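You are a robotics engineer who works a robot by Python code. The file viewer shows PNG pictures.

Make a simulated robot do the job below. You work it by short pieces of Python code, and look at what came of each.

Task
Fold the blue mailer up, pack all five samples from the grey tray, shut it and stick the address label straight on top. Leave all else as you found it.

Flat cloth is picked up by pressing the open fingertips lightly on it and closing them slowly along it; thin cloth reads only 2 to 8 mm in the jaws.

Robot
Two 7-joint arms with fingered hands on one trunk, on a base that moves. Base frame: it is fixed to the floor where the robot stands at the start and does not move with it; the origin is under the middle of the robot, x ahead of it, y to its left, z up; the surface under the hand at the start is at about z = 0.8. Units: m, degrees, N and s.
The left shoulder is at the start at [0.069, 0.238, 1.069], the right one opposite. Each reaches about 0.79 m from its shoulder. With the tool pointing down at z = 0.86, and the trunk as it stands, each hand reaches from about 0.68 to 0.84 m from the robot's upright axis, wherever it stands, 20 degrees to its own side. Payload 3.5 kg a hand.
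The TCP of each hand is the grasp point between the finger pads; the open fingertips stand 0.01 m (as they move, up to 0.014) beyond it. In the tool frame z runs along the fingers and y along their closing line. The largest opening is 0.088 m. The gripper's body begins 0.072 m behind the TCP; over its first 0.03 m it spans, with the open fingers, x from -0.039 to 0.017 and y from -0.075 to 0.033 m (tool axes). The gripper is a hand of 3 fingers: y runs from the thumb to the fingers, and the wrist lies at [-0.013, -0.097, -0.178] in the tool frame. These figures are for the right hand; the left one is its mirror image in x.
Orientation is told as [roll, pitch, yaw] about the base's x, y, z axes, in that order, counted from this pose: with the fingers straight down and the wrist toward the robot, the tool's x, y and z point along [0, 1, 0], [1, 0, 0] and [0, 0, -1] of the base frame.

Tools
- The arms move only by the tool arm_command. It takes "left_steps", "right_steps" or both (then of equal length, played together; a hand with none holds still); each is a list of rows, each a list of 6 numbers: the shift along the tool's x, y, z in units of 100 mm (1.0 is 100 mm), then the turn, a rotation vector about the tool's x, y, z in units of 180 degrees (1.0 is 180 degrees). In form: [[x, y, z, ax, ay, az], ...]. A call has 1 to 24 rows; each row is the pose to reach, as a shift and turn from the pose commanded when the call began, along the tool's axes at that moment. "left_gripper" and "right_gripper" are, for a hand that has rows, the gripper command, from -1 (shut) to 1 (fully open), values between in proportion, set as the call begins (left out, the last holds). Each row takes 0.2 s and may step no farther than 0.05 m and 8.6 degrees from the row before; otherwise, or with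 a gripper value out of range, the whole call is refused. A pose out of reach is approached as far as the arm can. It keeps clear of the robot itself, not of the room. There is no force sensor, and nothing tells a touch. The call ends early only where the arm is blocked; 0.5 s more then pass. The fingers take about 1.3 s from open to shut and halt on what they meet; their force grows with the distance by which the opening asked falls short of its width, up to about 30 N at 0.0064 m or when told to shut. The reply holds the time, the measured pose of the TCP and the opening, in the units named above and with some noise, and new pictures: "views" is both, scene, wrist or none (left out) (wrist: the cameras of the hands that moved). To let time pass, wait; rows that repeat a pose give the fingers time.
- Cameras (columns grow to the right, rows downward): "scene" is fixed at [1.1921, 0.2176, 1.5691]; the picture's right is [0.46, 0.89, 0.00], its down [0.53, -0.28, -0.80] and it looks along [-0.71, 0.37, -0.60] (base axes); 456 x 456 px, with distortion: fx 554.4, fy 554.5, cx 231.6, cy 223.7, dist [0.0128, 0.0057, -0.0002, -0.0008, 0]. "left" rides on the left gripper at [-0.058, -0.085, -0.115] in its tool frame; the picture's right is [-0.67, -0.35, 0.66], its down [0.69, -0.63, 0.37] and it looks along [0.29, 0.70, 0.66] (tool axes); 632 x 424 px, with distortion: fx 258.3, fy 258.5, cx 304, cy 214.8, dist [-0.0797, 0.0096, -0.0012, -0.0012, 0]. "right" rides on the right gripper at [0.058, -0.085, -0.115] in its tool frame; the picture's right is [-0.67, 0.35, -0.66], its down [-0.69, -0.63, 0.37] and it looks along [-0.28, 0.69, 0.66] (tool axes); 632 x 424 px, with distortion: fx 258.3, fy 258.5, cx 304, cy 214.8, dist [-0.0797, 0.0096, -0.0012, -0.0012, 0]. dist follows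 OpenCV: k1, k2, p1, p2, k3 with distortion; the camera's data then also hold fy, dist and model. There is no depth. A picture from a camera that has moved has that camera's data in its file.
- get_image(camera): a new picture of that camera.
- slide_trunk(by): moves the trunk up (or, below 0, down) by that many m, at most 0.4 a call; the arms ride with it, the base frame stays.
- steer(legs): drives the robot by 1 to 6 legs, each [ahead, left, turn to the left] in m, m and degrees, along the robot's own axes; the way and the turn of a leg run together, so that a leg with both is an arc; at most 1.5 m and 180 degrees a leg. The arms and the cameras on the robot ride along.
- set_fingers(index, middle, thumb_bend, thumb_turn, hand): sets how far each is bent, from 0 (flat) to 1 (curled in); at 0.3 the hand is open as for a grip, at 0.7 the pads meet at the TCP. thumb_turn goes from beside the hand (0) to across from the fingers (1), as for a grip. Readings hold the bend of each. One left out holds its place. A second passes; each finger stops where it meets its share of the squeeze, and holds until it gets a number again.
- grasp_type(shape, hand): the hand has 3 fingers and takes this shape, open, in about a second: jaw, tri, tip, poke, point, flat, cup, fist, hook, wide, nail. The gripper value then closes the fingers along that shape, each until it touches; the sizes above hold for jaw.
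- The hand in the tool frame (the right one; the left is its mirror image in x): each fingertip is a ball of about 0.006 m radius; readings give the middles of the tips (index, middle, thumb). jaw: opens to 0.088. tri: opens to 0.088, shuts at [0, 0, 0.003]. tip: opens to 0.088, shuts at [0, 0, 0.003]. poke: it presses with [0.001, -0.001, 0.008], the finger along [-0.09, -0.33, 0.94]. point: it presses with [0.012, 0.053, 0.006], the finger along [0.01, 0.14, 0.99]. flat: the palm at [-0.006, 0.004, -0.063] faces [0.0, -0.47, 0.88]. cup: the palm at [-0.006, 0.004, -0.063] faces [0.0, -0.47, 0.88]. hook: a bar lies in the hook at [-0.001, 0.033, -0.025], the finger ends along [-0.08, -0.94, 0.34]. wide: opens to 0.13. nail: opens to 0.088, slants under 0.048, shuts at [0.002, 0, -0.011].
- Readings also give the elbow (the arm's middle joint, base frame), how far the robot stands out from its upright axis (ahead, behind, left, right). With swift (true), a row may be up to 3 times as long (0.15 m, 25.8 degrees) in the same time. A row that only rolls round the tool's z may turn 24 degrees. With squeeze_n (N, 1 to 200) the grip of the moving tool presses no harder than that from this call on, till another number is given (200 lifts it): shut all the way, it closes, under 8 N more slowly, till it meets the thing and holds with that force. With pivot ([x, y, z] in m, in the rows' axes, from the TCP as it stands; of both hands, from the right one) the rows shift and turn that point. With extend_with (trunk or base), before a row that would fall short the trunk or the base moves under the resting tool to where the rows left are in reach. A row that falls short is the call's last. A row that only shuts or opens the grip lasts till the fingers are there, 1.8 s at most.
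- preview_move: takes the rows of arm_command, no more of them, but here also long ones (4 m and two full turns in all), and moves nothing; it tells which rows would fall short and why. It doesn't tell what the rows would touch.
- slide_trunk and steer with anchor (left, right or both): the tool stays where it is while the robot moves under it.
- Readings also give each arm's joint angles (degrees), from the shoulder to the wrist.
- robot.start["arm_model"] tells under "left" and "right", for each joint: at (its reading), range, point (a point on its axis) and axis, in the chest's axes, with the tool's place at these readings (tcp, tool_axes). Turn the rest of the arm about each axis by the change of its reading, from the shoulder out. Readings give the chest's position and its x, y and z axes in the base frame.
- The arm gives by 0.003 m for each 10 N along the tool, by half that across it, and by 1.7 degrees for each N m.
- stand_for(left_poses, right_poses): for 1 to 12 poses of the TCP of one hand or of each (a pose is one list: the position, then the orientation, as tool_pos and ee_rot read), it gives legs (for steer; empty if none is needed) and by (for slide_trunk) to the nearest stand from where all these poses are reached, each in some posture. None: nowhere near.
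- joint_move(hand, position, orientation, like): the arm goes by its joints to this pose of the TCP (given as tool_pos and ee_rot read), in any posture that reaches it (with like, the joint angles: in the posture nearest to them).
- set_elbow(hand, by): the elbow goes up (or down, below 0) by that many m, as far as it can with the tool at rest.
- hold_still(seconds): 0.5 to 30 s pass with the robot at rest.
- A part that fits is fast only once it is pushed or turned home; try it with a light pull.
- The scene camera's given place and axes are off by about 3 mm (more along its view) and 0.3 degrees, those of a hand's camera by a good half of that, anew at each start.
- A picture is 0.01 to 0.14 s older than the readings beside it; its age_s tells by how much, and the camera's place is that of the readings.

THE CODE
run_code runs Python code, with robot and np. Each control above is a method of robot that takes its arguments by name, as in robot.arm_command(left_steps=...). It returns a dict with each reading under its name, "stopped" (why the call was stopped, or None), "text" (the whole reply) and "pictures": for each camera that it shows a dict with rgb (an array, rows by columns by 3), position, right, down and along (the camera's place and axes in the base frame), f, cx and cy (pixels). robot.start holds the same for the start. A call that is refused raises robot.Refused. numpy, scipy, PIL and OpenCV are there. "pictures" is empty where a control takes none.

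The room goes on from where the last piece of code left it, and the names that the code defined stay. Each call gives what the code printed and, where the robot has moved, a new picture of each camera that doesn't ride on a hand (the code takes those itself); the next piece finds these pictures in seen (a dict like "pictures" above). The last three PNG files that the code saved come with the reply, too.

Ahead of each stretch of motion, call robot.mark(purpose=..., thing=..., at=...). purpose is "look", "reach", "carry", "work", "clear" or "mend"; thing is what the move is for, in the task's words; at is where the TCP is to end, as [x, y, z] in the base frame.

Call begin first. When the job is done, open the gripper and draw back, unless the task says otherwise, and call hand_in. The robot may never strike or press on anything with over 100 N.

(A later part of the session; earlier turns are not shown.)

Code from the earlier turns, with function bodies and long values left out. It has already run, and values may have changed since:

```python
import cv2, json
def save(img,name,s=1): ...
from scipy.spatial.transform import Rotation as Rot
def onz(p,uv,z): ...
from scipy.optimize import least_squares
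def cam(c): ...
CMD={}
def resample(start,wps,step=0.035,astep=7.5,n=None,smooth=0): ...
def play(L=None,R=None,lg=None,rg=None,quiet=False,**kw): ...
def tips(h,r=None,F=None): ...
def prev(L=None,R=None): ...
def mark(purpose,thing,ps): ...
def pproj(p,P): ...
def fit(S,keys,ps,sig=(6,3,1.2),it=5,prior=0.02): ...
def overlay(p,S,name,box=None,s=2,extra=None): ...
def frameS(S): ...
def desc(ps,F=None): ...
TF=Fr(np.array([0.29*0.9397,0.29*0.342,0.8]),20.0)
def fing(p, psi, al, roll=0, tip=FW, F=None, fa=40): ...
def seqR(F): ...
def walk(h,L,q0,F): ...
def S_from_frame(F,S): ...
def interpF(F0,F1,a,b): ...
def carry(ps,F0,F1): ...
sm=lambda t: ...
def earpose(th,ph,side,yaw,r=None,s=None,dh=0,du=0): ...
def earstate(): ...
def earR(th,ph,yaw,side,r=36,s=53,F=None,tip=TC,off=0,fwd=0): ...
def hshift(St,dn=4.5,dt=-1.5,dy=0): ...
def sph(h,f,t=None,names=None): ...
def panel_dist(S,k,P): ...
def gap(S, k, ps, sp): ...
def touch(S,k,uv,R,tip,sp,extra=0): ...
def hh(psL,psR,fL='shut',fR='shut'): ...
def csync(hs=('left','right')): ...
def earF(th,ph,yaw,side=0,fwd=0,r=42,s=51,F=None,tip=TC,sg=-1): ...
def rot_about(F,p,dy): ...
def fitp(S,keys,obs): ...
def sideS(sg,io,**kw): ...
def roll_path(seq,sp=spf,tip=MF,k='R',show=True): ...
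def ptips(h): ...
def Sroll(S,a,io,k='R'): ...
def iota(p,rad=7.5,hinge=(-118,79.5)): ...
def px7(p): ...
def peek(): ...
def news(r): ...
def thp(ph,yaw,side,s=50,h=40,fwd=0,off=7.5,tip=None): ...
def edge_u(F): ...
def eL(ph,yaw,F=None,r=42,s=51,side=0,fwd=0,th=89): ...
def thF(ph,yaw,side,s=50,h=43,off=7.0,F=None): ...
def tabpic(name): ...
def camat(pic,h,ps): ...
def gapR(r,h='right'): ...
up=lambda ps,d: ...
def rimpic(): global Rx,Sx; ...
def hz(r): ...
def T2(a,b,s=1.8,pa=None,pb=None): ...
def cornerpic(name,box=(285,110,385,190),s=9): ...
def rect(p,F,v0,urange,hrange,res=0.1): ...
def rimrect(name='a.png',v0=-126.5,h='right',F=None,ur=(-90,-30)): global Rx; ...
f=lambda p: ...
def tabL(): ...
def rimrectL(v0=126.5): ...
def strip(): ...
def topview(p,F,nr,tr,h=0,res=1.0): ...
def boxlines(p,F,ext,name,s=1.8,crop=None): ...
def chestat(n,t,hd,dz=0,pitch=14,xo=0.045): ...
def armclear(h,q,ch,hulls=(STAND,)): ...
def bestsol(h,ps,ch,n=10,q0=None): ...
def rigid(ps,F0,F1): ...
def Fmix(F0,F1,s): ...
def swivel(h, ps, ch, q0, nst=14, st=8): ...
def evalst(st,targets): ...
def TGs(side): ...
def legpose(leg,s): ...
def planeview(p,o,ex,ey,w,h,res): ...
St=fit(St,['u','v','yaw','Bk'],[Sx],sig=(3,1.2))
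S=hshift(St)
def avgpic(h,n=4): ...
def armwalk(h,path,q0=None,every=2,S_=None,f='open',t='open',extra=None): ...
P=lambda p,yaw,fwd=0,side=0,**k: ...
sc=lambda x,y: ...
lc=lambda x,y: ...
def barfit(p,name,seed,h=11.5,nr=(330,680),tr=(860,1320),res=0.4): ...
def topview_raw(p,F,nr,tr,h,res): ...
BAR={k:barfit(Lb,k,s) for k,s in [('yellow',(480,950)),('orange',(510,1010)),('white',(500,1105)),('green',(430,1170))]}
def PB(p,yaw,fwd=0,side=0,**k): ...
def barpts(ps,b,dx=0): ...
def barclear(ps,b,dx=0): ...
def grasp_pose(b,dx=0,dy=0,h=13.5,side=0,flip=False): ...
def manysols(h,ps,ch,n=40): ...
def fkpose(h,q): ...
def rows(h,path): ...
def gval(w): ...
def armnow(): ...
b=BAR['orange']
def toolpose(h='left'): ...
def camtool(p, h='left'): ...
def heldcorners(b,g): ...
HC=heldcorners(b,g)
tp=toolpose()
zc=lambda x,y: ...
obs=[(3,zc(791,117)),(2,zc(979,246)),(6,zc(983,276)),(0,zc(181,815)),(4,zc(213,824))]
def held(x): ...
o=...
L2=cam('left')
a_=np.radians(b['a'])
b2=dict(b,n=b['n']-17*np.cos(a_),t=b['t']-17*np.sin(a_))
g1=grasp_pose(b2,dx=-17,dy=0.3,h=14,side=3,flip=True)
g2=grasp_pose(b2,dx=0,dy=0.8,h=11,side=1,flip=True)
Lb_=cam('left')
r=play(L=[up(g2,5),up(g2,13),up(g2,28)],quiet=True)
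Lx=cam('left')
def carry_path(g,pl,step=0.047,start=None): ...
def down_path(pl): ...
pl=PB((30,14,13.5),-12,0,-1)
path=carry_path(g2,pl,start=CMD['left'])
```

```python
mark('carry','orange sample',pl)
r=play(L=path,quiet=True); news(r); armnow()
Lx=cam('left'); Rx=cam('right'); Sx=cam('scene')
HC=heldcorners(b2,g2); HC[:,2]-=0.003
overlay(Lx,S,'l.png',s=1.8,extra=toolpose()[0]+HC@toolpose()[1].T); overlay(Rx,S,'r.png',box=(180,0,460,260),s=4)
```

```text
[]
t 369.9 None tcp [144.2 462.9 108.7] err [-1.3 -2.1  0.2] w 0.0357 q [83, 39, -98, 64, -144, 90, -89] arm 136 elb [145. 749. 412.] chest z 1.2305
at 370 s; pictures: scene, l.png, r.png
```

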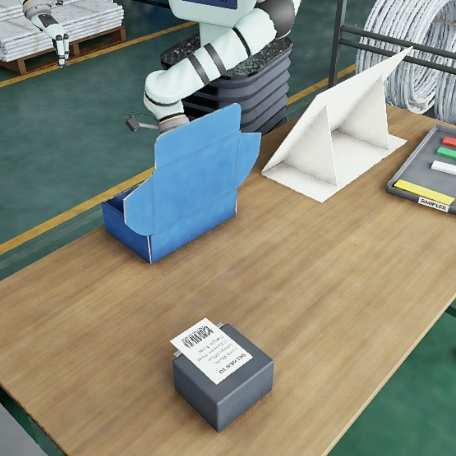

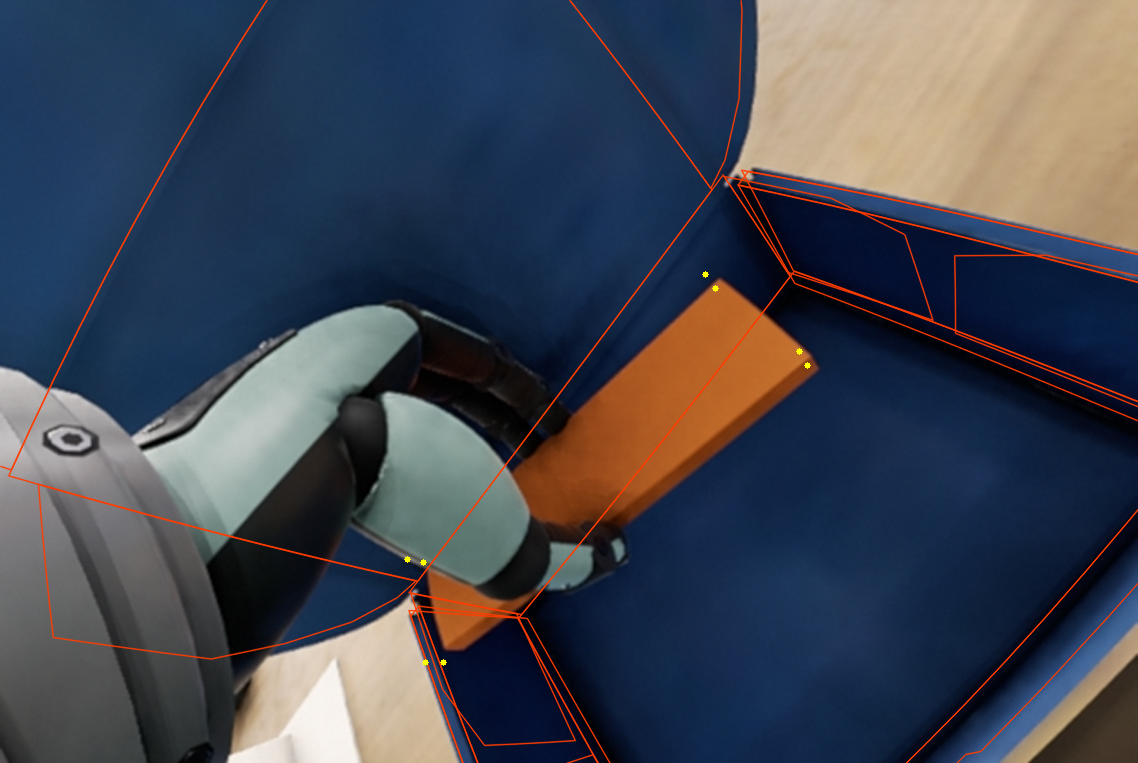

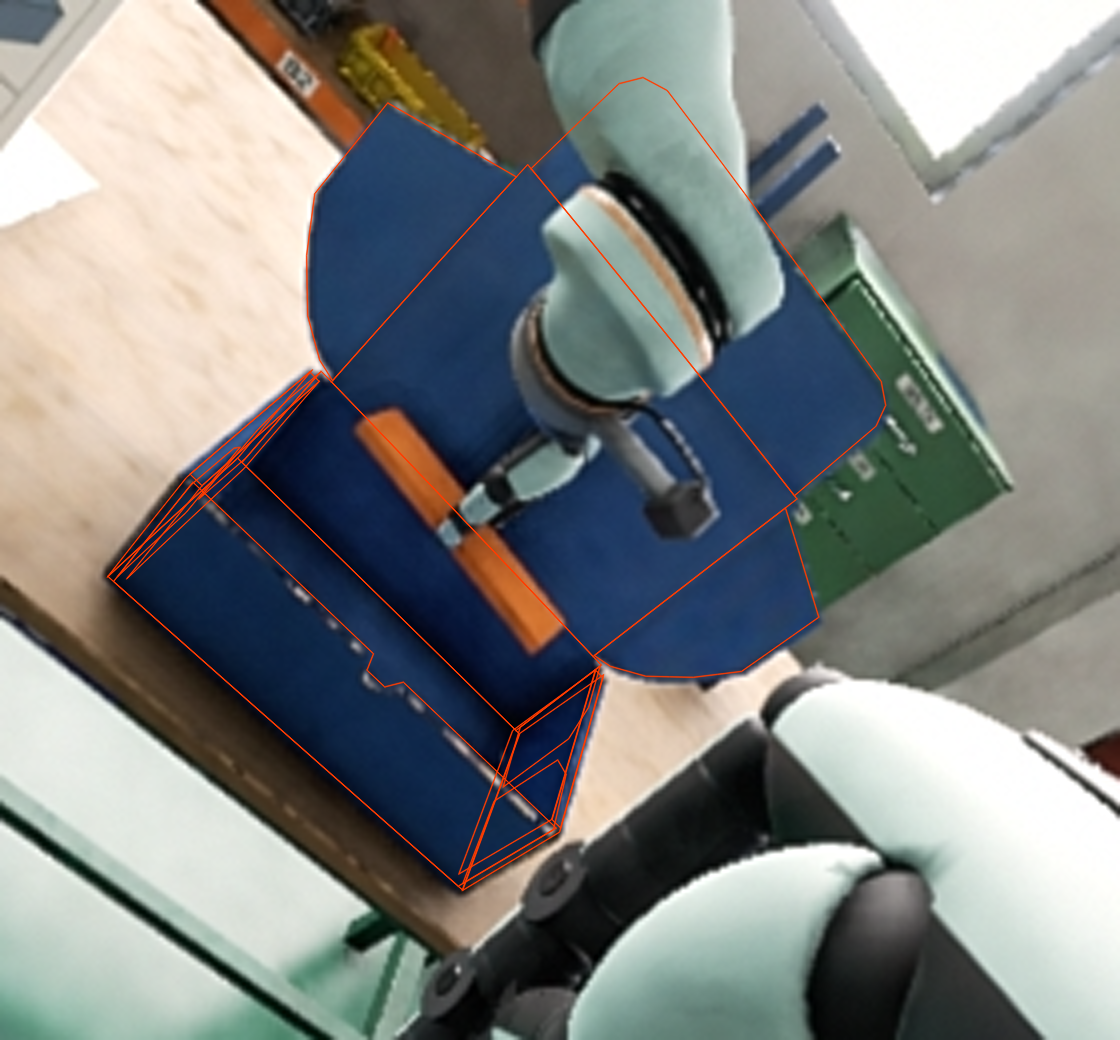

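```python
r=play(L=down_path(pl),quiet=True); news(r); armnow()
def return_path(pl,g):
    p_=carry_path(g,pl); return [pl,pl,up(pl,12),up(pl,50)]+p_[::-1][:-1]
b=BAR['yellow']; g=grasp_pose(b,dx=0,dy=1.5,h=12,side=1,flip=True)
back=return_path(pl,g); print(len(back),np.round(TF.l(back[-1][0])*1000))
armwalk('left',back+[up(g,50),g],S_=S,every=40)
mark('clear','orange sample',up(pl,95))
r=play(L=back[:5],lg=gval(46),quiet=True); Lx=cam('left'); overlay(Lx,S,'r.png',s=1.8)
mark('reach','yellow sample in the grey tray',g)
r=play(L=back[5:]+[up(g,45)],lg=gval(44),quiet=True); news(r); armnow()
Lc=avgpic('left',2); 
def tipmarks(g,w): return np.array([g[0]+g[1]@np.array(t)/1000 for t in [(-5.3,w/2+6,3.2),(9,w/2+6,3.2),(0,-w/2-6,3.2)]])
def checkview(p,b,g,w,name='a.png'):
    nr=(b['n']-110,b['n']+110); tr=(b['t']-75,b['t']+75); res=0.25
    im=topview_raw(p,TF,nr,tr,12.5,res).copy()
    px=lambda n,t:(int((tr[1]-t)/res),int((nr[1]-n)/res))
    a=np.radians(b['a']); ex=np.array([np.cos(a),np.sin(a)]); ey=np.array([-np.sin(a),np.cos(a)]); c=np.array([b['n'],b['t']])
    Q=[c+ex*x*b['L']/2+ey*y*b['W']/2 for x,y in ((-1,-1),(-1,1),(1,1),(1,-1))]
    cv2.polylines(im,[np.array([px(*q) for q in Q],np.int32)],True,(255,0,255),1)
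    for t in TF.l(tipmarks(g,w))*1000: cv2.circle(im,px(t[0],t[1]),int(6/res),(0,255,255),1)
    save(im,name)
checkview(Lc,b,g,44)
```

```text
[]
t 371.2 None tcp [144.9 463.3  11.9] err [-0.6 -1.7 -1.6] w 0.0357 q [74, 27, -100, 46, -142, 78, -86] arm 127 elb [103. 743. 347.] chest z 1.2308
27 [481. 946.  95.]
0 [146, 465, 13] [73, 27, -100, 44, -142, 77, -87]  arm 127 elb [102, 743, 342] table:mid 18,midtip 4,idx 19,idxtip 6,th 14,thtip 7 | base:mid 16,midtip 2,idx 16,idxtip 3,th 11,thtip 5 | Bk:palm 25,mid -9,midtip -7,idx -7,idxtip -4 | lid:palm 24,mid 11,idx 16
28 [481, 950, 12] [54, 75, -125, 46, -76, 79, -59]  arm 43 elb [284, 938, 386] table:mid 17,midtip 3,idx 17,idxtip 4,th 13,thtip 6
[]
t 379.7 None tcp [480.  949.6  54.2] err [-0.8 -0.6 -2.8] w 0.0429 q [60, 85, -120, 58, -88, 84, -55] arm 77 elb [297. 966. 433.] chest z 1.227
at 380 s; pictures: scene, r.png, a.png
```

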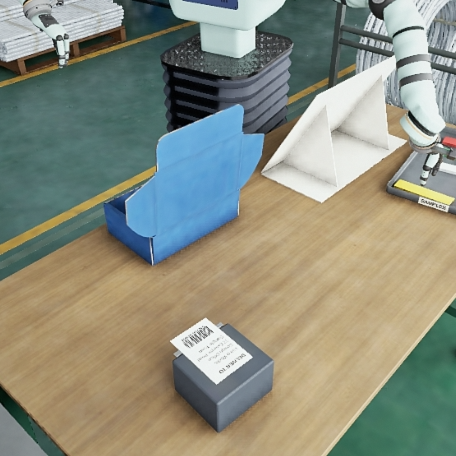

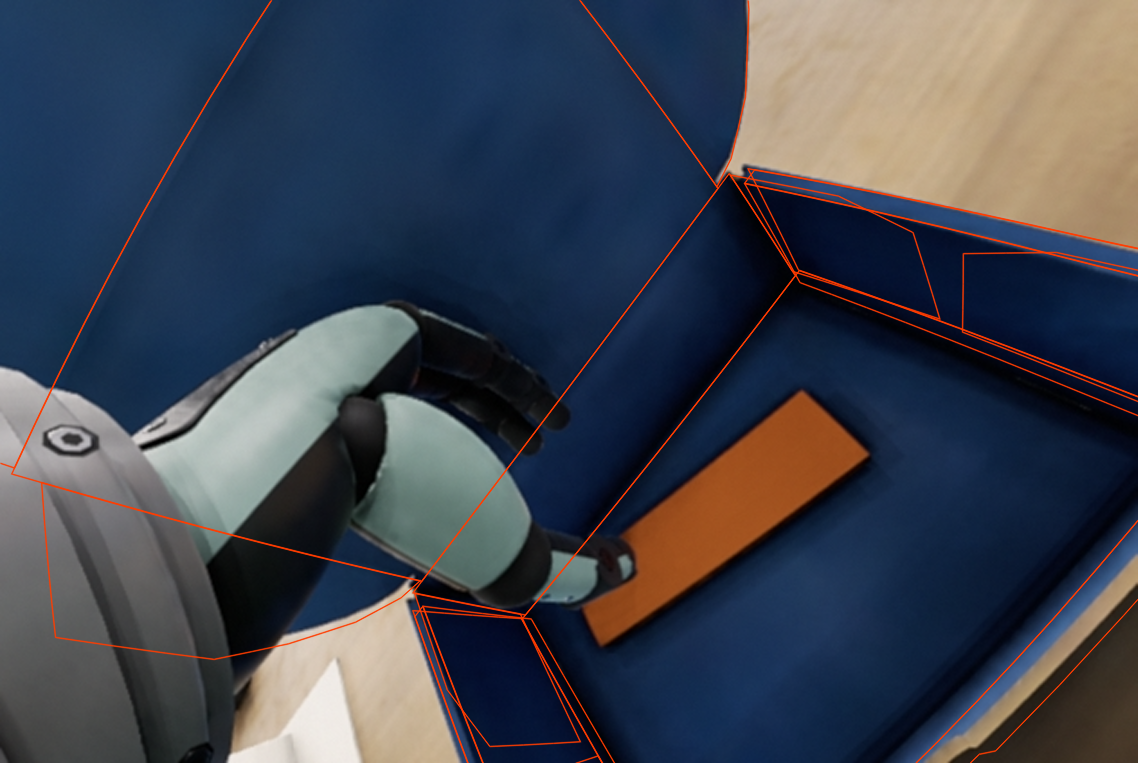

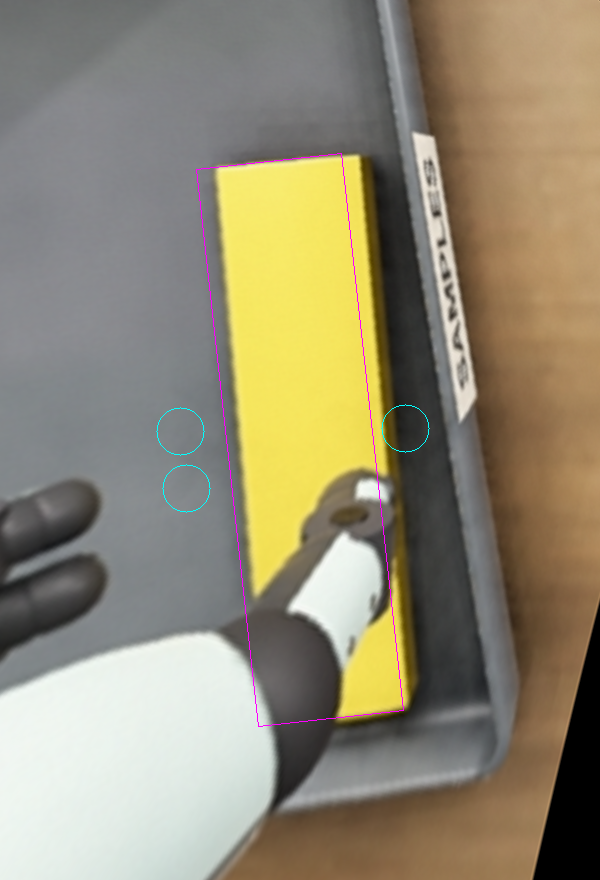

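```python
b.update(t=945.7,a=5.1); g=grasp_pose(b,dx=-1,dy=4,h=12,side=1,flip=True)
def pick(g,name,pl,sq=10):
    r=play(L=[up(g,22),up(g,8),g],quiet=True); armnow(); print(tips('left',F=TF).round(1).tolist())
    if TF.l(np.array(r['left_tool_pos']))[2]>0.0165: print('high'); save(cam('left')['rgb'],'l.png',1.8); return False
    r=play(L=[g],lg=-1,squeeze_n=sq,quiet=True); armnow(); print(tips('left',F=TF).round(1).tolist(),gapR(r,'left'))
    A=cam('left')
    mark('carry',name+' sample',pl)
    r=play(L=[up(g,5),up(g,14),up(g,30)],quiet=True); armnow(); print(gapR(r,'left'),r['left_fingertips'])
    Bq=cam('left'); save(np.hstack([A['rgb'][140:400,230:500],Bq['rgb'][140:400,230:500]]),'l.png',2.6); return True
pl=PB((-25,10,13.5),-12,0,-1)
pick(g,'yellow',pl)
Sx=cam('scene'); St=fit(St,['u','v','yaw','Bk'],[Sx],sig=(3,1.2)); S=hshift(St); B=frameS(S); print(TF.l(B.o)*1000,B.yaw-TF.yaw)
```

```text
t 380.8 None tcp [478.2 949.1  13.9] err [-1.4 -0.5  1.9] w 0.0425 q [53, 78, -118, 51, -84, 80, -56] arm 49 elb [291. 950. 392.] chest z 1.2275
[[481.4, 976.5, 10.7], [467.8, 974.9, 10.5], [480.5, 921.7, 11.1]]
t 381.5 None tcp [478.9 948.5  12.8] err [-0.8 -1.1  0.8] w 0.034 q [53, 78, -118, 51, -84, 80, -56] arm 50 elb [293. 951. 392.] chest z 1.2277
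[[481.6, 971.6, 10.0], [467.4, 970.0, 9.6], [481.6, 923.4, 10.1]] 47.9
t 382.5 None tcp [479.3 949.   40.8] err [-0.4 -0.6 -1.2] w 0.0314 q [58, 84, -119, 57, -87, 82, -55] arm 69 elb [295. 960. 420.] chest z 1.2274
44.0 [[-0.0054, 0.0213, 0.0039], [0.01, 0.021, 0.0028], [0.0006, -0.0229, 0.0021]]
{'u': -14.3, 'v': 54.2, 'yaw': -25.1, 'F': 89.0, 'h': 0.0, 'rx': 0.0, 'ry': 0.0, 'Bk': 83.9, 'eFL': 90.0, 'eFR': 90.0, 'eBL': 90.0, 'lid': 0.0, 'eBR': 90.9, 'sR': 90.0, 'rollR': 180.0, 'sL': 90.0, 'rollL': 180.0} 13
[121.80105741 452.25473845   0.        ] -2.092064200564476
at 383 s; pictures: scene, l.png
```

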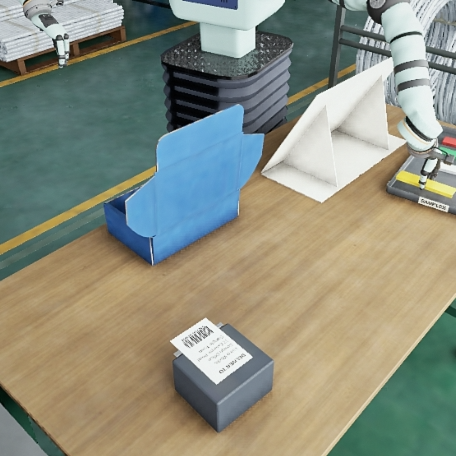

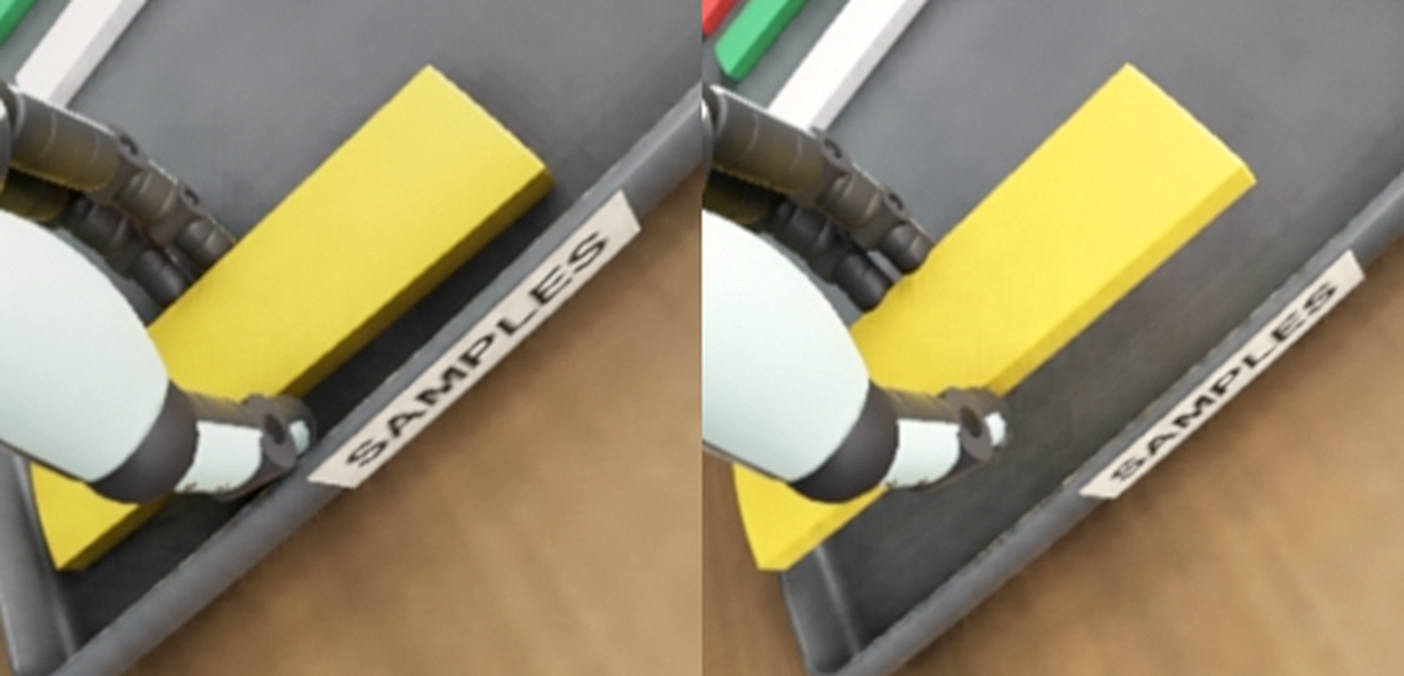

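```python
oc=[B.l(onz(Lx,lc(*p),0.811))*1000 for p in [(803,390),(869,455),(602,646)]]; print(np.round(oc,1))
cu=(oc[0]+oc[2])/2; print('orange centre',cu.round(1))
pl=PB((max(-30,cu[0]-55),cu[1]+8,14.5),-12,0,-1); print(desc(pl))
path=carry_path(g,pl,start=CMD['left']); print(len(path))
armwalk('left',path+down_path(pl),S_=S,every=9,f='shut',t='shut'); print([barclear(p,b)[1] for p in path+down_path(pl)]); prev(L=path+down_path(pl))
```

```text
[[ 26.3 -68.7  11. ]
 [-12.3 -59.1  11. ]
 [ 20.9  85.5  11. ]]
orange centre [23.6  8.4 11. ]
([-30.0, 16.0, 14.0], [[0.21, 0.98, -0.02], [0.98, -0.21, 0.0], [-0.0, -0.02, -1.0]])
23
0 [480, 947, 82] [65, 89, -121, 63, -93, 86, -55]  arm 93 elb [296, 973, 452] 
9 [404, 782, 319] [103, 116, -106, 116, -152, 106, -81]  arm 134 elb [275, 1081, 527] 
18 [113, 551, 253] [101, 61, -100, 107, -146, 106, -74]  arm 207 elb [209, 810, 525] 
26 [92, 470, 14] [75, 24, -100, 50, -145, 84, -83]  arm 139 elb [89, 736, 344] table:mid 11,midtip 5,idx 17,idxtip 6,th 13,thtip 6 | base:mid 8,midtip 2,idx 14,idxtip 3,th 10,thtip 3 | F:palm 22,th 11
[101, 107, 112, 116, 118, 121, 124, 122, 110, 88, 63, 46, 42, 39, 55, 50, 74, 89, 87, 89, 90, 65, 26, 16, 16, 15, 15]
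every row is in reach
left fingertips at the last pose, as now bent (base frame): [[0.22, 0.568, 0.811], [0.218, 0.583, 0.811], [0.176, 0.569, 0.812]]
at 383 s; pictures: scene
```

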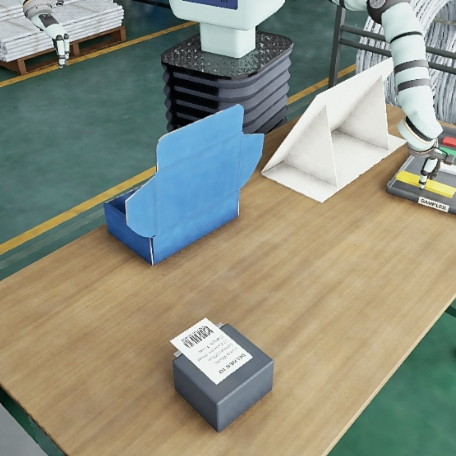

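```python
pl=up(pl,0.7)
def deliver(name,g,pl,w,nb,nname,gn,wn):
    path=carry_path(g,pl,start=CMD['left']); full=path+down_path(pl)
    mark('carry',name+' sample',pl)
    r=play(L=full[:14],quiet=True)
    if r['stopped'] or r['left_grip_width']<(w-9)/1000: armnow(); print('CHECK'); return
    r=play(L=full[14:],quiet=True); news(r); armnow()
    if r['stopped'] or r['left_grip_width']<(w-9)/1000: print('CHECK'); return
    back=return_path(pl,gn) if gn is not None else [pl,pl,up(pl,12),up(pl,50),up(pl,95)]
    mark('clear',name+' sample',up(pl,95))
    r=play(L=back[:5],lg=gval(w+5),quiet=True)
    global Lx,Lc,St,S,B,Sx
    Lx=cam('left'); Sx=cam('scene'); St=fit(St,['u','v','yaw','Bk'],[Sx],sig=(3,1.2)); S=hshift(St); B=frameS(S); print(TF.l(B.o)*1000,B.yaw-TF.yaw)
    overlay(Lx,S,'r.png',s=1.8)
    if gn is None: return
    mark('reach',nname+' sample in the grey tray',gn)
    r=play(L=back[5:]+[up(gn,45)],lg=gval(wn),quiet=True); news(r); armnow()
    Lc=avgpic('left',2); checkview(Lc,nb,gn,wn)
nb=BAR['white']; gn=grasp_pose(nb,dx=0,dy=0.5,h=12,side=1,flip=True)
tst=return_path(pl,gn)+[up(gn,45),gn]
qq=armwalk('left',path+down_path(pl),every=99); armwalk('left',tst,q0=qq,every=7)
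deliver('yellow',g,pl,36.5,nb,'white',gn,44)
```

```text
0 [480, 947, 82] [65, 89, -121, 63, -93, 86, -55]  arm 93 elb [296, 973, 452] 
26 [92, 470, 15] [75, 24, -100, 50, -145, 84, -83]  arm 139 elb [90, 736, 345] table:mid 20,midtip 6,idx 20,idxtip 7,th 16,thtip 9
0 [92, 470, 15] [75, 24, -100, 50, -145, 84, -83]  arm 139 elb [90, 736, 345] table:mid 20,midtip 6,idx 20,idxtip 7,th 16,thtip 9
7 [104, 517, 224] [98, 53, -100, 95, -144, 103, -79]  arm 196 elb [183, 778, 504] 
14 [289, 707, 342] [109, 107, -103, 128, -152, 109, -78]  arm 156 elb [280, 1035, 540] 
21 [470, 940, 278] [102, 134, -114, 111, -153, 103, -82]  arm 132 elb [243, 1168, 505] 
28 [508, 1102, 95] [64, 97, -143, 61, -71, 68, -64]  arm 115 elb [297, 1019, 470] 
30 [508, 1107, 12] [40, 79, -135, 40, -48, 69, -72]  arm 47 elb [293, 997, 372] table:mid 17,midtip 3,idx 17,idxtip 4,th 13,thtip 6
[]
t 389.5 None tcp [ 92.2 469.4  15.8] err [-0.2 -0.3  0.6] w 0.0311 q [76, 25, -101, 52, -145, 84, -82] arm 141 elb [ 93. 736. 351.] chest z 1.2279
{'u': -14.3, 'v': 54.2, 'yaw': -25.1, 'F': 89.0, 'h': 0.0, 'rx': 0.0, 'ry': 0.0, 'Bk': 83.9, 'eFL': 90.0, 'eFR': 90.0, 'eBL': 90.0, 'lid': 0.0, 'eBR': 90.9, 'sR': 90.0, 'rollR': 180.0, 'sL': 90.0, 'rollL': 180.0} 14
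[121.80105741 452.25473845   0.        ] -2.092064200564476
[]
t 398.2 None tcp [ 508.3 1107.5   53.7] err [-0.   0.6 -3.3] w 0.0417 q [42, 91, -123, 52, -67, 72, -67] arm 87 elb [ 301. 1018.  427.] chest z 1.2284
at 398 s; pictures: scene, r.png, a.png
```

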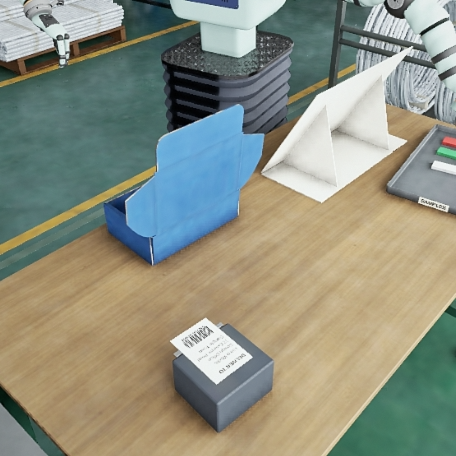

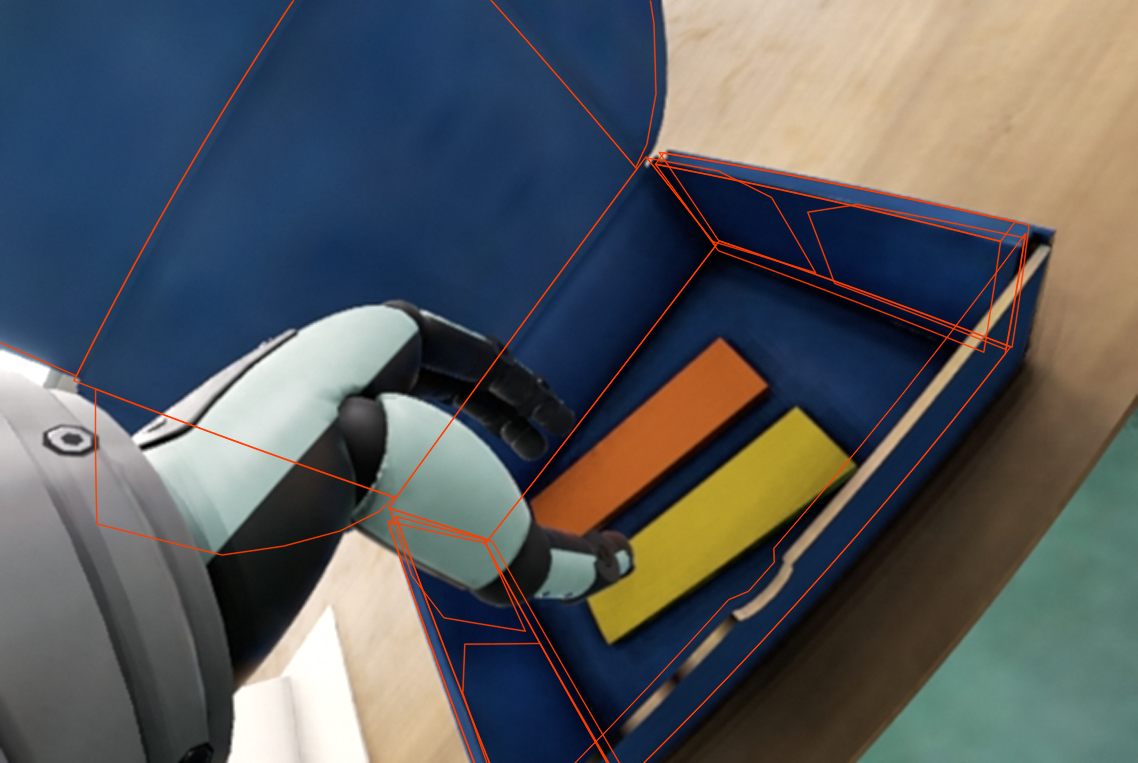

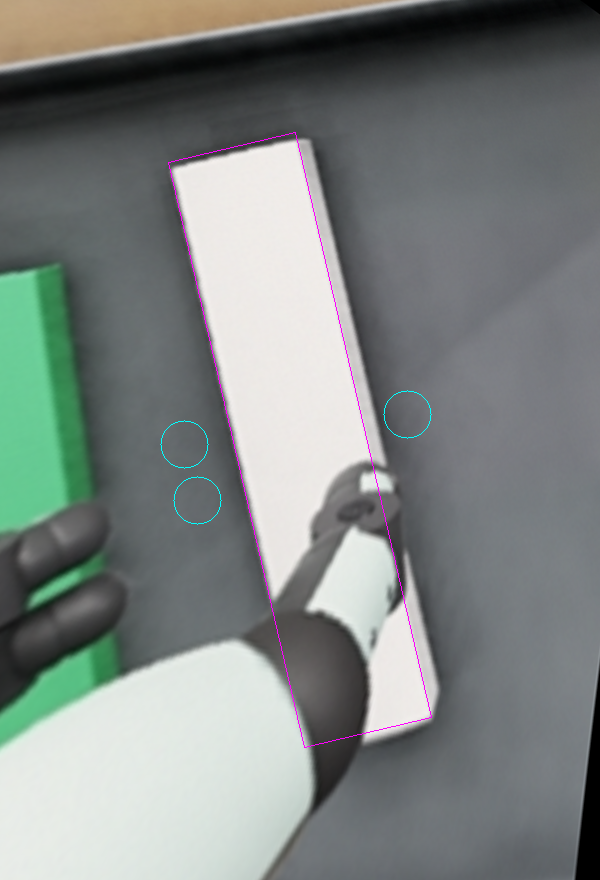

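```python
b=nb; g=grasp_pose(b,dx=-1,dy=0,h=11.5,side=1,flip=True)
pl=PB((23.5,9,23),-14,0,-1)
pick(g,'white',pl)
nb=BAR['green']; gn=grasp_pose(nb,dx=0,dy=0,h=12,side=1,flip=True)
path=carry_path(g,pl,start=CMD['left']); qq=armwalk('left',path+down_path(pl),S_=S,every=99,f='shut',t='shut'); print([barclear(p,b)[1] for p in path+down_path(pl)])
armwalk('left',return_path(pl,gn)+[up(gn,45),gn],q0=qq,every=6); prev(L=path+down_path(pl)+return_path(pl,gn)+[up(gn,45),gn])
```

```text
t 399.3 None tcp [ 505.9 1105.6   13. ] err [-1.6 -0.7  1.5] w 0.0423 q [35, 82, -120, 42, -61, 71, -69] arm 51 elb [ 295. 1012.  379.] chest z 1.2293
[[505.5, 1133.6, 9.6], [491.2, 1129.5, 10.4], [512.6, 1078.2, 10.6]]
t 400.0 None tcp [ 505.7 1105.6   13.3] err [-1.8 -0.6  1.8] w 0.0356 q [35, 82, -120, 42, -61, 71, -69] arm 51 elb [ 295. 1012.  379.] chest z 1.2292
[[505.2, 1129.8, 9.4], [492.9, 1123.4, 9.7], [512.4, 1080.7, 11.4]] 47.8
t 401.2 None tcp [ 506.7 1106.5   38.5] err [-0.8  0.3 -3. ] w 0.0258 q [40, 88, -121, 50, -65, 71, -67] arm 77 elb [ 300. 1020.  412.] chest z 1.2297
41.2 [[-0.0049, 0.0186, 0.0031], [0.0094, 0.0192, 0.0034], [0.0005, -0.0223, 0.0026]]
0 [508, 1103, 82] [49, 96, -124, 58, -74, 73, -64]  arm 106 elb [299, 1029, 453] 
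28 [146, 460, 23] [67, 27, -80, 45, -160, 85, -97]  arm 108 elb [113, 757, 322] table:mid 19,midtip 14,idxtip 14,th 21,thtip 14 | base:mid 16,midtip 11,idx 22,idxtip 11,th 18,thtip 11 | Bk:mid 18 | lid:mid 23
[121, 128, 134, 135, 134, 131, 129, 128, 124, 113, 94, 73, 55, 43, 41, 37, 53, 51, 72, 81, 67, 55, 45, 37, 31, 27, 24, 22, 21]
0 [146, 460, 23] [67, 27, -80, 45, -160, 85, -97]  arm 108 elb [113, 757, 322] table:midtip 14,idxtip 15,th 24,thtip 17
6 [142, 484, 199] [83, 49, -83, 80, -158, 108, -100]  arm 132 elb [189, 776, 437] 
12 [222, 662, 328] [84, 93, -74, 128, -157, 120, -81]  arm 172 elb [286, 965, 519] 
18 [406, 859, 320] [75, 131, -84, 125, -143, 93, -76]  arm 135 elb [239, 1149, 557] 
24 [474, 1097, 217] [73, 139, -115, 107, -135, 78, -62]  arm 108 elb [213, 1188, 554] 
30 [479, 1180, 12] [40, 87, -140, 58, -46, 49, -68]  arm 60 elb [299, 1023, 408] table:mid 17,midtip 3,idx 17,idxtip 4,th 13,thtip 6
every row is in reach
left fingertips at the last pose, as now bent (base frame): [[0.315, 1.389, 0.806], [0.303, 1.382, 0.806], [0.329, 1.351, 0.806]]
at 401 s; pictures: scene, l.png
```

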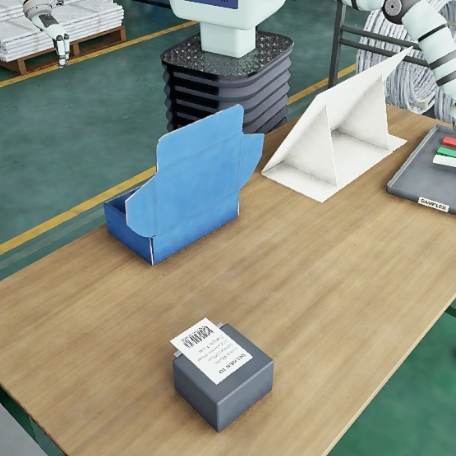

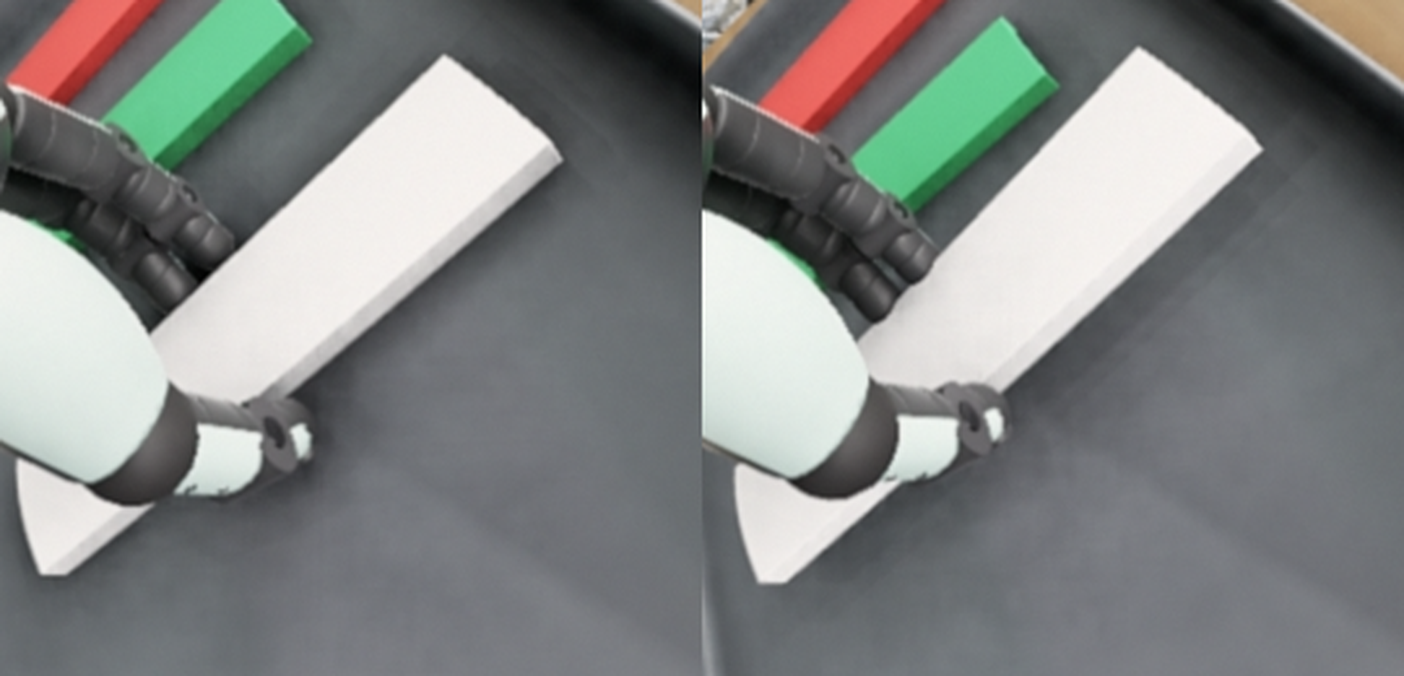

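```python
deliver('white',g,pl,32,nb,'green',gn,43)
```

```text
[]
t 408.6 None tcp [142.7 458.4  23.5] err [-3.  -2.   0.5] w 0.0253 q [74, 29, -98, 48, -145, 79, -88] arm 122 elb [116. 747. 349.] chest z 1.2285
{'u': -14.3, 'v': 54.2, 'yaw': -25.1, 'F': 89.0, 'h': 0.0, 'rx': 0.0, 'ry': 0.0, 'Bk': 83.9, 'eFL': 90.0, 'eFR': 90.0, 'eBL': 90.0, 'lid': 0.0, 'eBR': 90.9, 'sR': 90.0, 'rollR': 180.0, 'sL': 90.0, 'rollL': 180.0} 14
[121.80105741 452.25473845   0.        ] -2.092064200564476
[]
t 418.5 None tcp [ 479.6 1181.1   54.1] err [ 0.6  1.6 -2.9] w 0.0395 q [44, 99, -132, 67, -64, 53, -63] arm 87 elb [ 296. 1045.  458.] chest z 1.2266
at 418 s; pictures: scene, r.png, a.png
```

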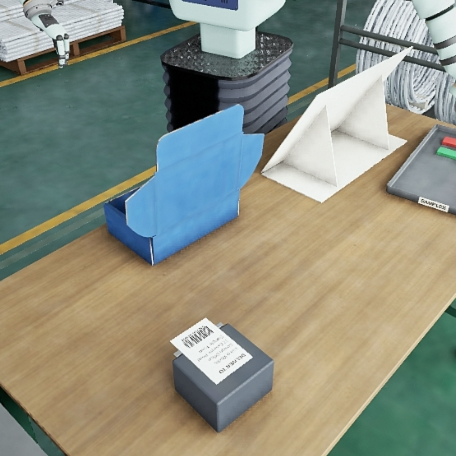

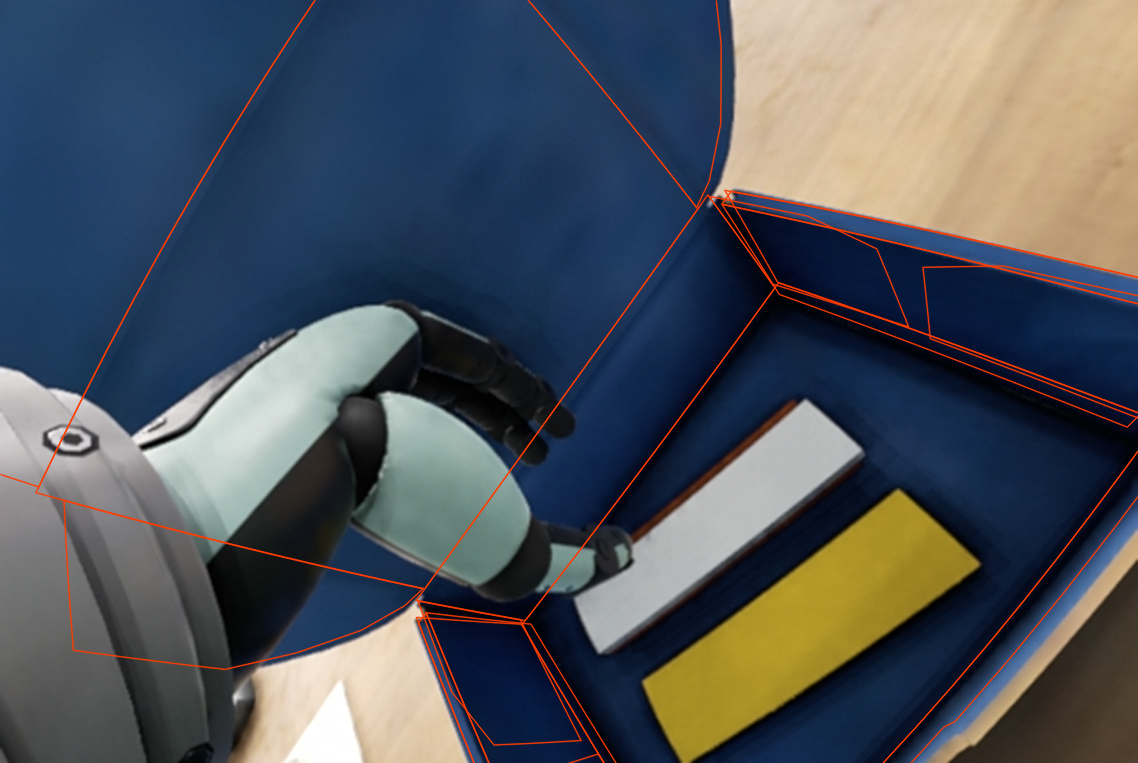

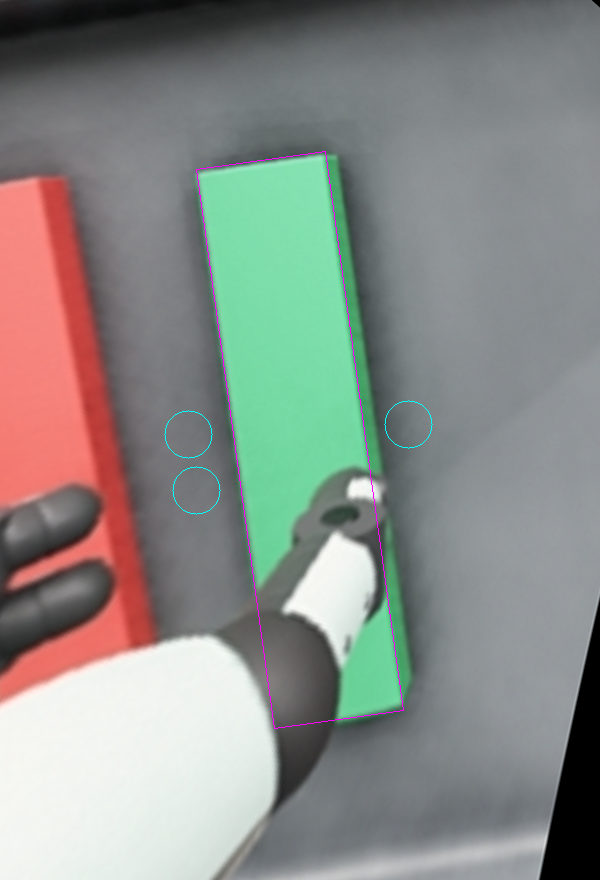

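```python
def pick(g,name,pl,sq=10):
    r=play(L=[up(g,22),up(g,8),g],quiet=True); armnow(); print(tips('left',F=TF).round(1).tolist())
    if TF.l(np.array(r['left_tool_pos']))[2]>0.0165: print('high'); save(cam('left')['rgb'],'l.png',1.8); return False
    r=play(L=[g,g,g],lg=-1,squeeze_n=sq,quiet=True); armnow(); print(tips('left',F=TF).round(1).tolist(),gapR(r,'left'))
    A=cam('left')
    mark('carry',name+' sample',pl)
    r=play(L=[up(g,5),up(g,14),up(g,30)],quiet=True); armnow(); print(gapR(r,'left'),r['left_fingertips'])
    Bq=cam('left'); save(np.hstack([A['rgb'][140:400,230:500],Bq['rgb'][140:400,230:500]]),'l.png',2.6); return True
b=nb; g=grasp_pose(b,dx=0.5,dy=-0.5,h=12,side=1,flip=True)
pl=PB((-29,16,22.5),-12,0,-1)
pick(g,'green',pl)
nb=BAR['red']; gn=grasp_pose(nb,dx=0,dy=0,h=12,side=1,flip=True)
path=carry_path(g,pl,start=CMD['left']); qq=armwalk('left',path+down_path(pl),S_=S,every=99,f='shut',t='shut'); print([barclear(p,b)[1] for p in path+down_path(pl)])
armwalk('left',return_path(pl,gn)+[up(gn,45),gn],q0=qq,every=5); prev(L=path+down_path(pl)+return_path(pl,gn)+[up(gn,45),gn])
```

```text
t 419.5 None tcp [ 478.3 1180.1   13.5] err [-1.2  1.   1.5] w 0.0405 q [30, 92, -122, 60, -60, 52, -63] arm 61 elb [ 297. 1045.  413.] chest z 1.225
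[[480.1, 1207.1, 10.7], [465.6, 1205.1, 10.5], [484.0, 1153.4, 10.1]]
t 420.6 None tcp [ 478.4 1180.4   13.6] err [-1.1  1.3  1.6] w 0.0295 q [31, 92, -122, 60, -60, 52, -63] arm 62 elb [ 299. 1043.  417.] chest z 1.2249
[[481.1, 1198.4, 10.6], [466.4, 1197.3, 10.2], [481.2, 1156.8, 10.9]] 41.6
t 421.6 None tcp [ 478.1 1176.5   39. ] err [-1.5 -2.6 -3. ] w 0.0252 q [35, 97, -123, 66, -66, 54, -62] arm 79 elb [ 298. 1049.  446.] chest z 1.2266
40.2 [[-0.0042, 0.0181, 0.0038], [0.0102, 0.018, 0.0025], [0.0008, -0.0222, 0.0034]]
0 [480, 1176, 82] [41, 104, -123, 71, -74, 58, -61]  arm 100 elb [290, 1064, 479] 
29 [93, 469, 22] [69, 26, -84, 51, -162, 93, -91]  arm 120 elb [99, 749, 324] table:mid 19,midtip 13,idx 25,idxtip 14,th 21,thtip 14 | base:mid 16,midtip 10,idx 22,idxtip 11,th 18,thtip 11 | F:th 12
[98, 106, 110, 114, 116, 118, 121, 124, 125, 118, 103, 84, 66, 52, 44, 44, 39, 56, 52, 76, 92, 89, 91, 91, 72, 34, 19, 19, 18, 18]
0 [93, 469, 22] [69, 26, -84, 51, -162, 93, -91]  arm 120 elb [99, 749, 324] table:midtip 13,idxtip 15,th 23,thtip 16
5 [95, 476, 161] [83, 40, -85, 74, -158, 110, -97]  arm 135 elb [150, 751, 416] 
10 [155, 617, 304] [88, 79, -79, 125, -159, 122, -81]  arm 179 elb [266, 894, 507] 
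15 [326, 757, 341] [81, 117, -77, 129, -148, 106, -79]  arm 148 elb [269, 1084, 540] 
20 [444, 953, 305] [78, 142, -95, 121, -141, 84, -79]  arm 135 elb [202, 1196, 554] 
25 [467, 1162, 215] [66, 143, -118, 105, -129, 67, -61]  arm 103 elb [191, 1198, 569] 
30 [470, 1248, 57] [34, 97, -136, 63, -45, 46, -74]  arm 81 elb [295, 1059, 443] 
31 [470, 1248, 12] [26, 88, -133, 55, -36, 46, -77]  arm 51 elb [294, 1054, 395] table:mid 17,midtip 3,idx 17,idxtip 4,th 13,thtip 6
every row is in reach
left fingertips at the last pose, as now bent (base frame): [[0.282, 1.45, 0.805], [0.269, 1.442, 0.806], [0.298, 1.413, 0.806]]
at 422 s; pictures: scene, l.png
```

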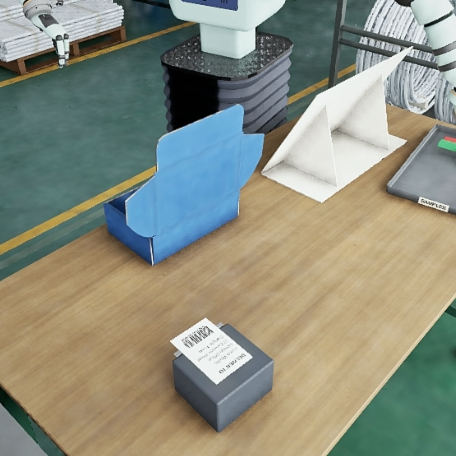

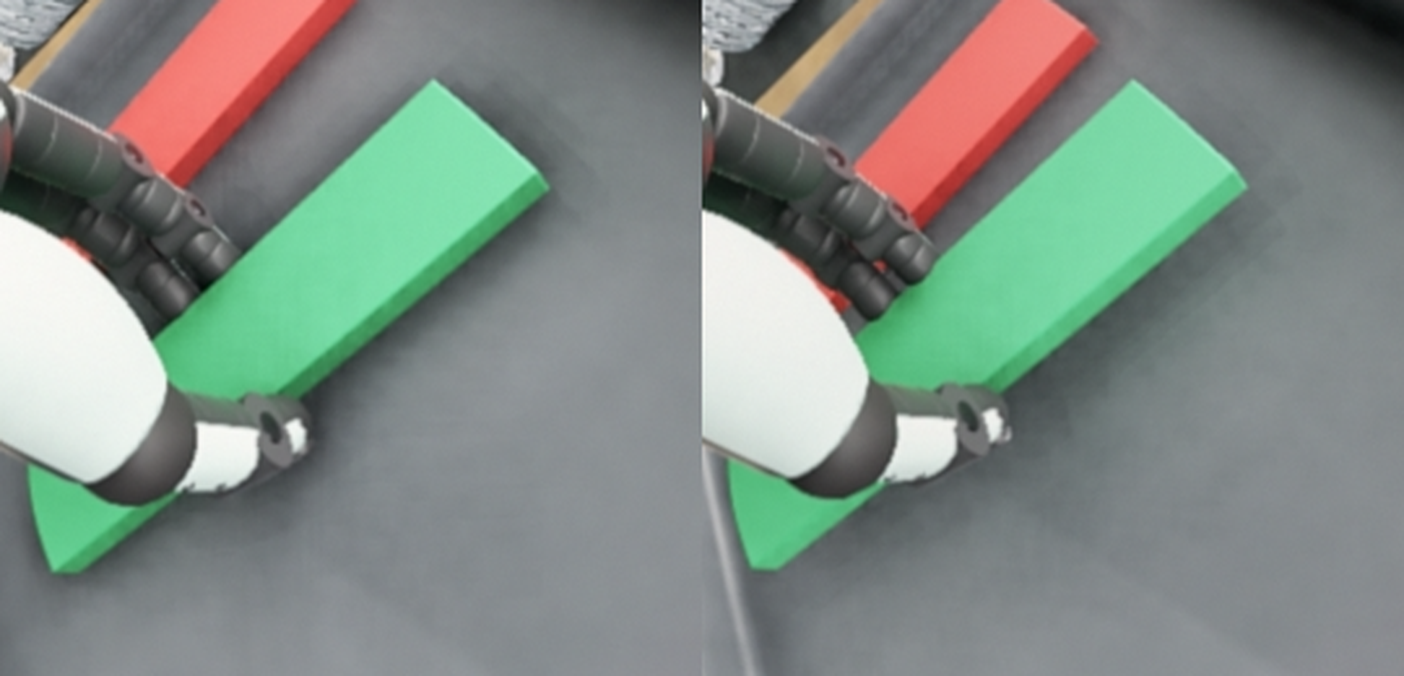

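```python
deliver('green',g,pl,31.5,nb,'red',gn,47)
```

```text
[]
t 428.6 None tcp [ 92.3 467.7  21.1] err [-1.1 -1.6 -1.4] w 0.0263 q [78, 26, -104, 53, -142, 84, -80] arm 147 elb [ 91. 732. 360.] chest z 1.2291
{'u': -14.3, 'v': 54.2, 'yaw': -25.1, 'F': 89.0, 'h': 0.0, 'rx': 0.0, 'ry': 0.0, 'Bk': 83.9, 'eFL': 90.0, 'eFR': 90.0, 'eBL': 90.0, 'lid': 0.0, 'eBR': 90.9, 'sR': 90.0, 'rollR': 180.0, 'sL': 90.0, 'rollL': 180.0} 14
[121.80105741 452.25473845   0.        ] -2.092064200564476
[]
t 438.6 None tcp [ 469.8 1247.3   53.5] err [-0.2 -0.7 -3.5] w 0.0433 q [28, 98, -128, 64, -49, 46, -71] arm 81 elb [ 300. 1065.  447.] chest z 1.2313
at 439 s; pictures: scene, r.png, a.png
```

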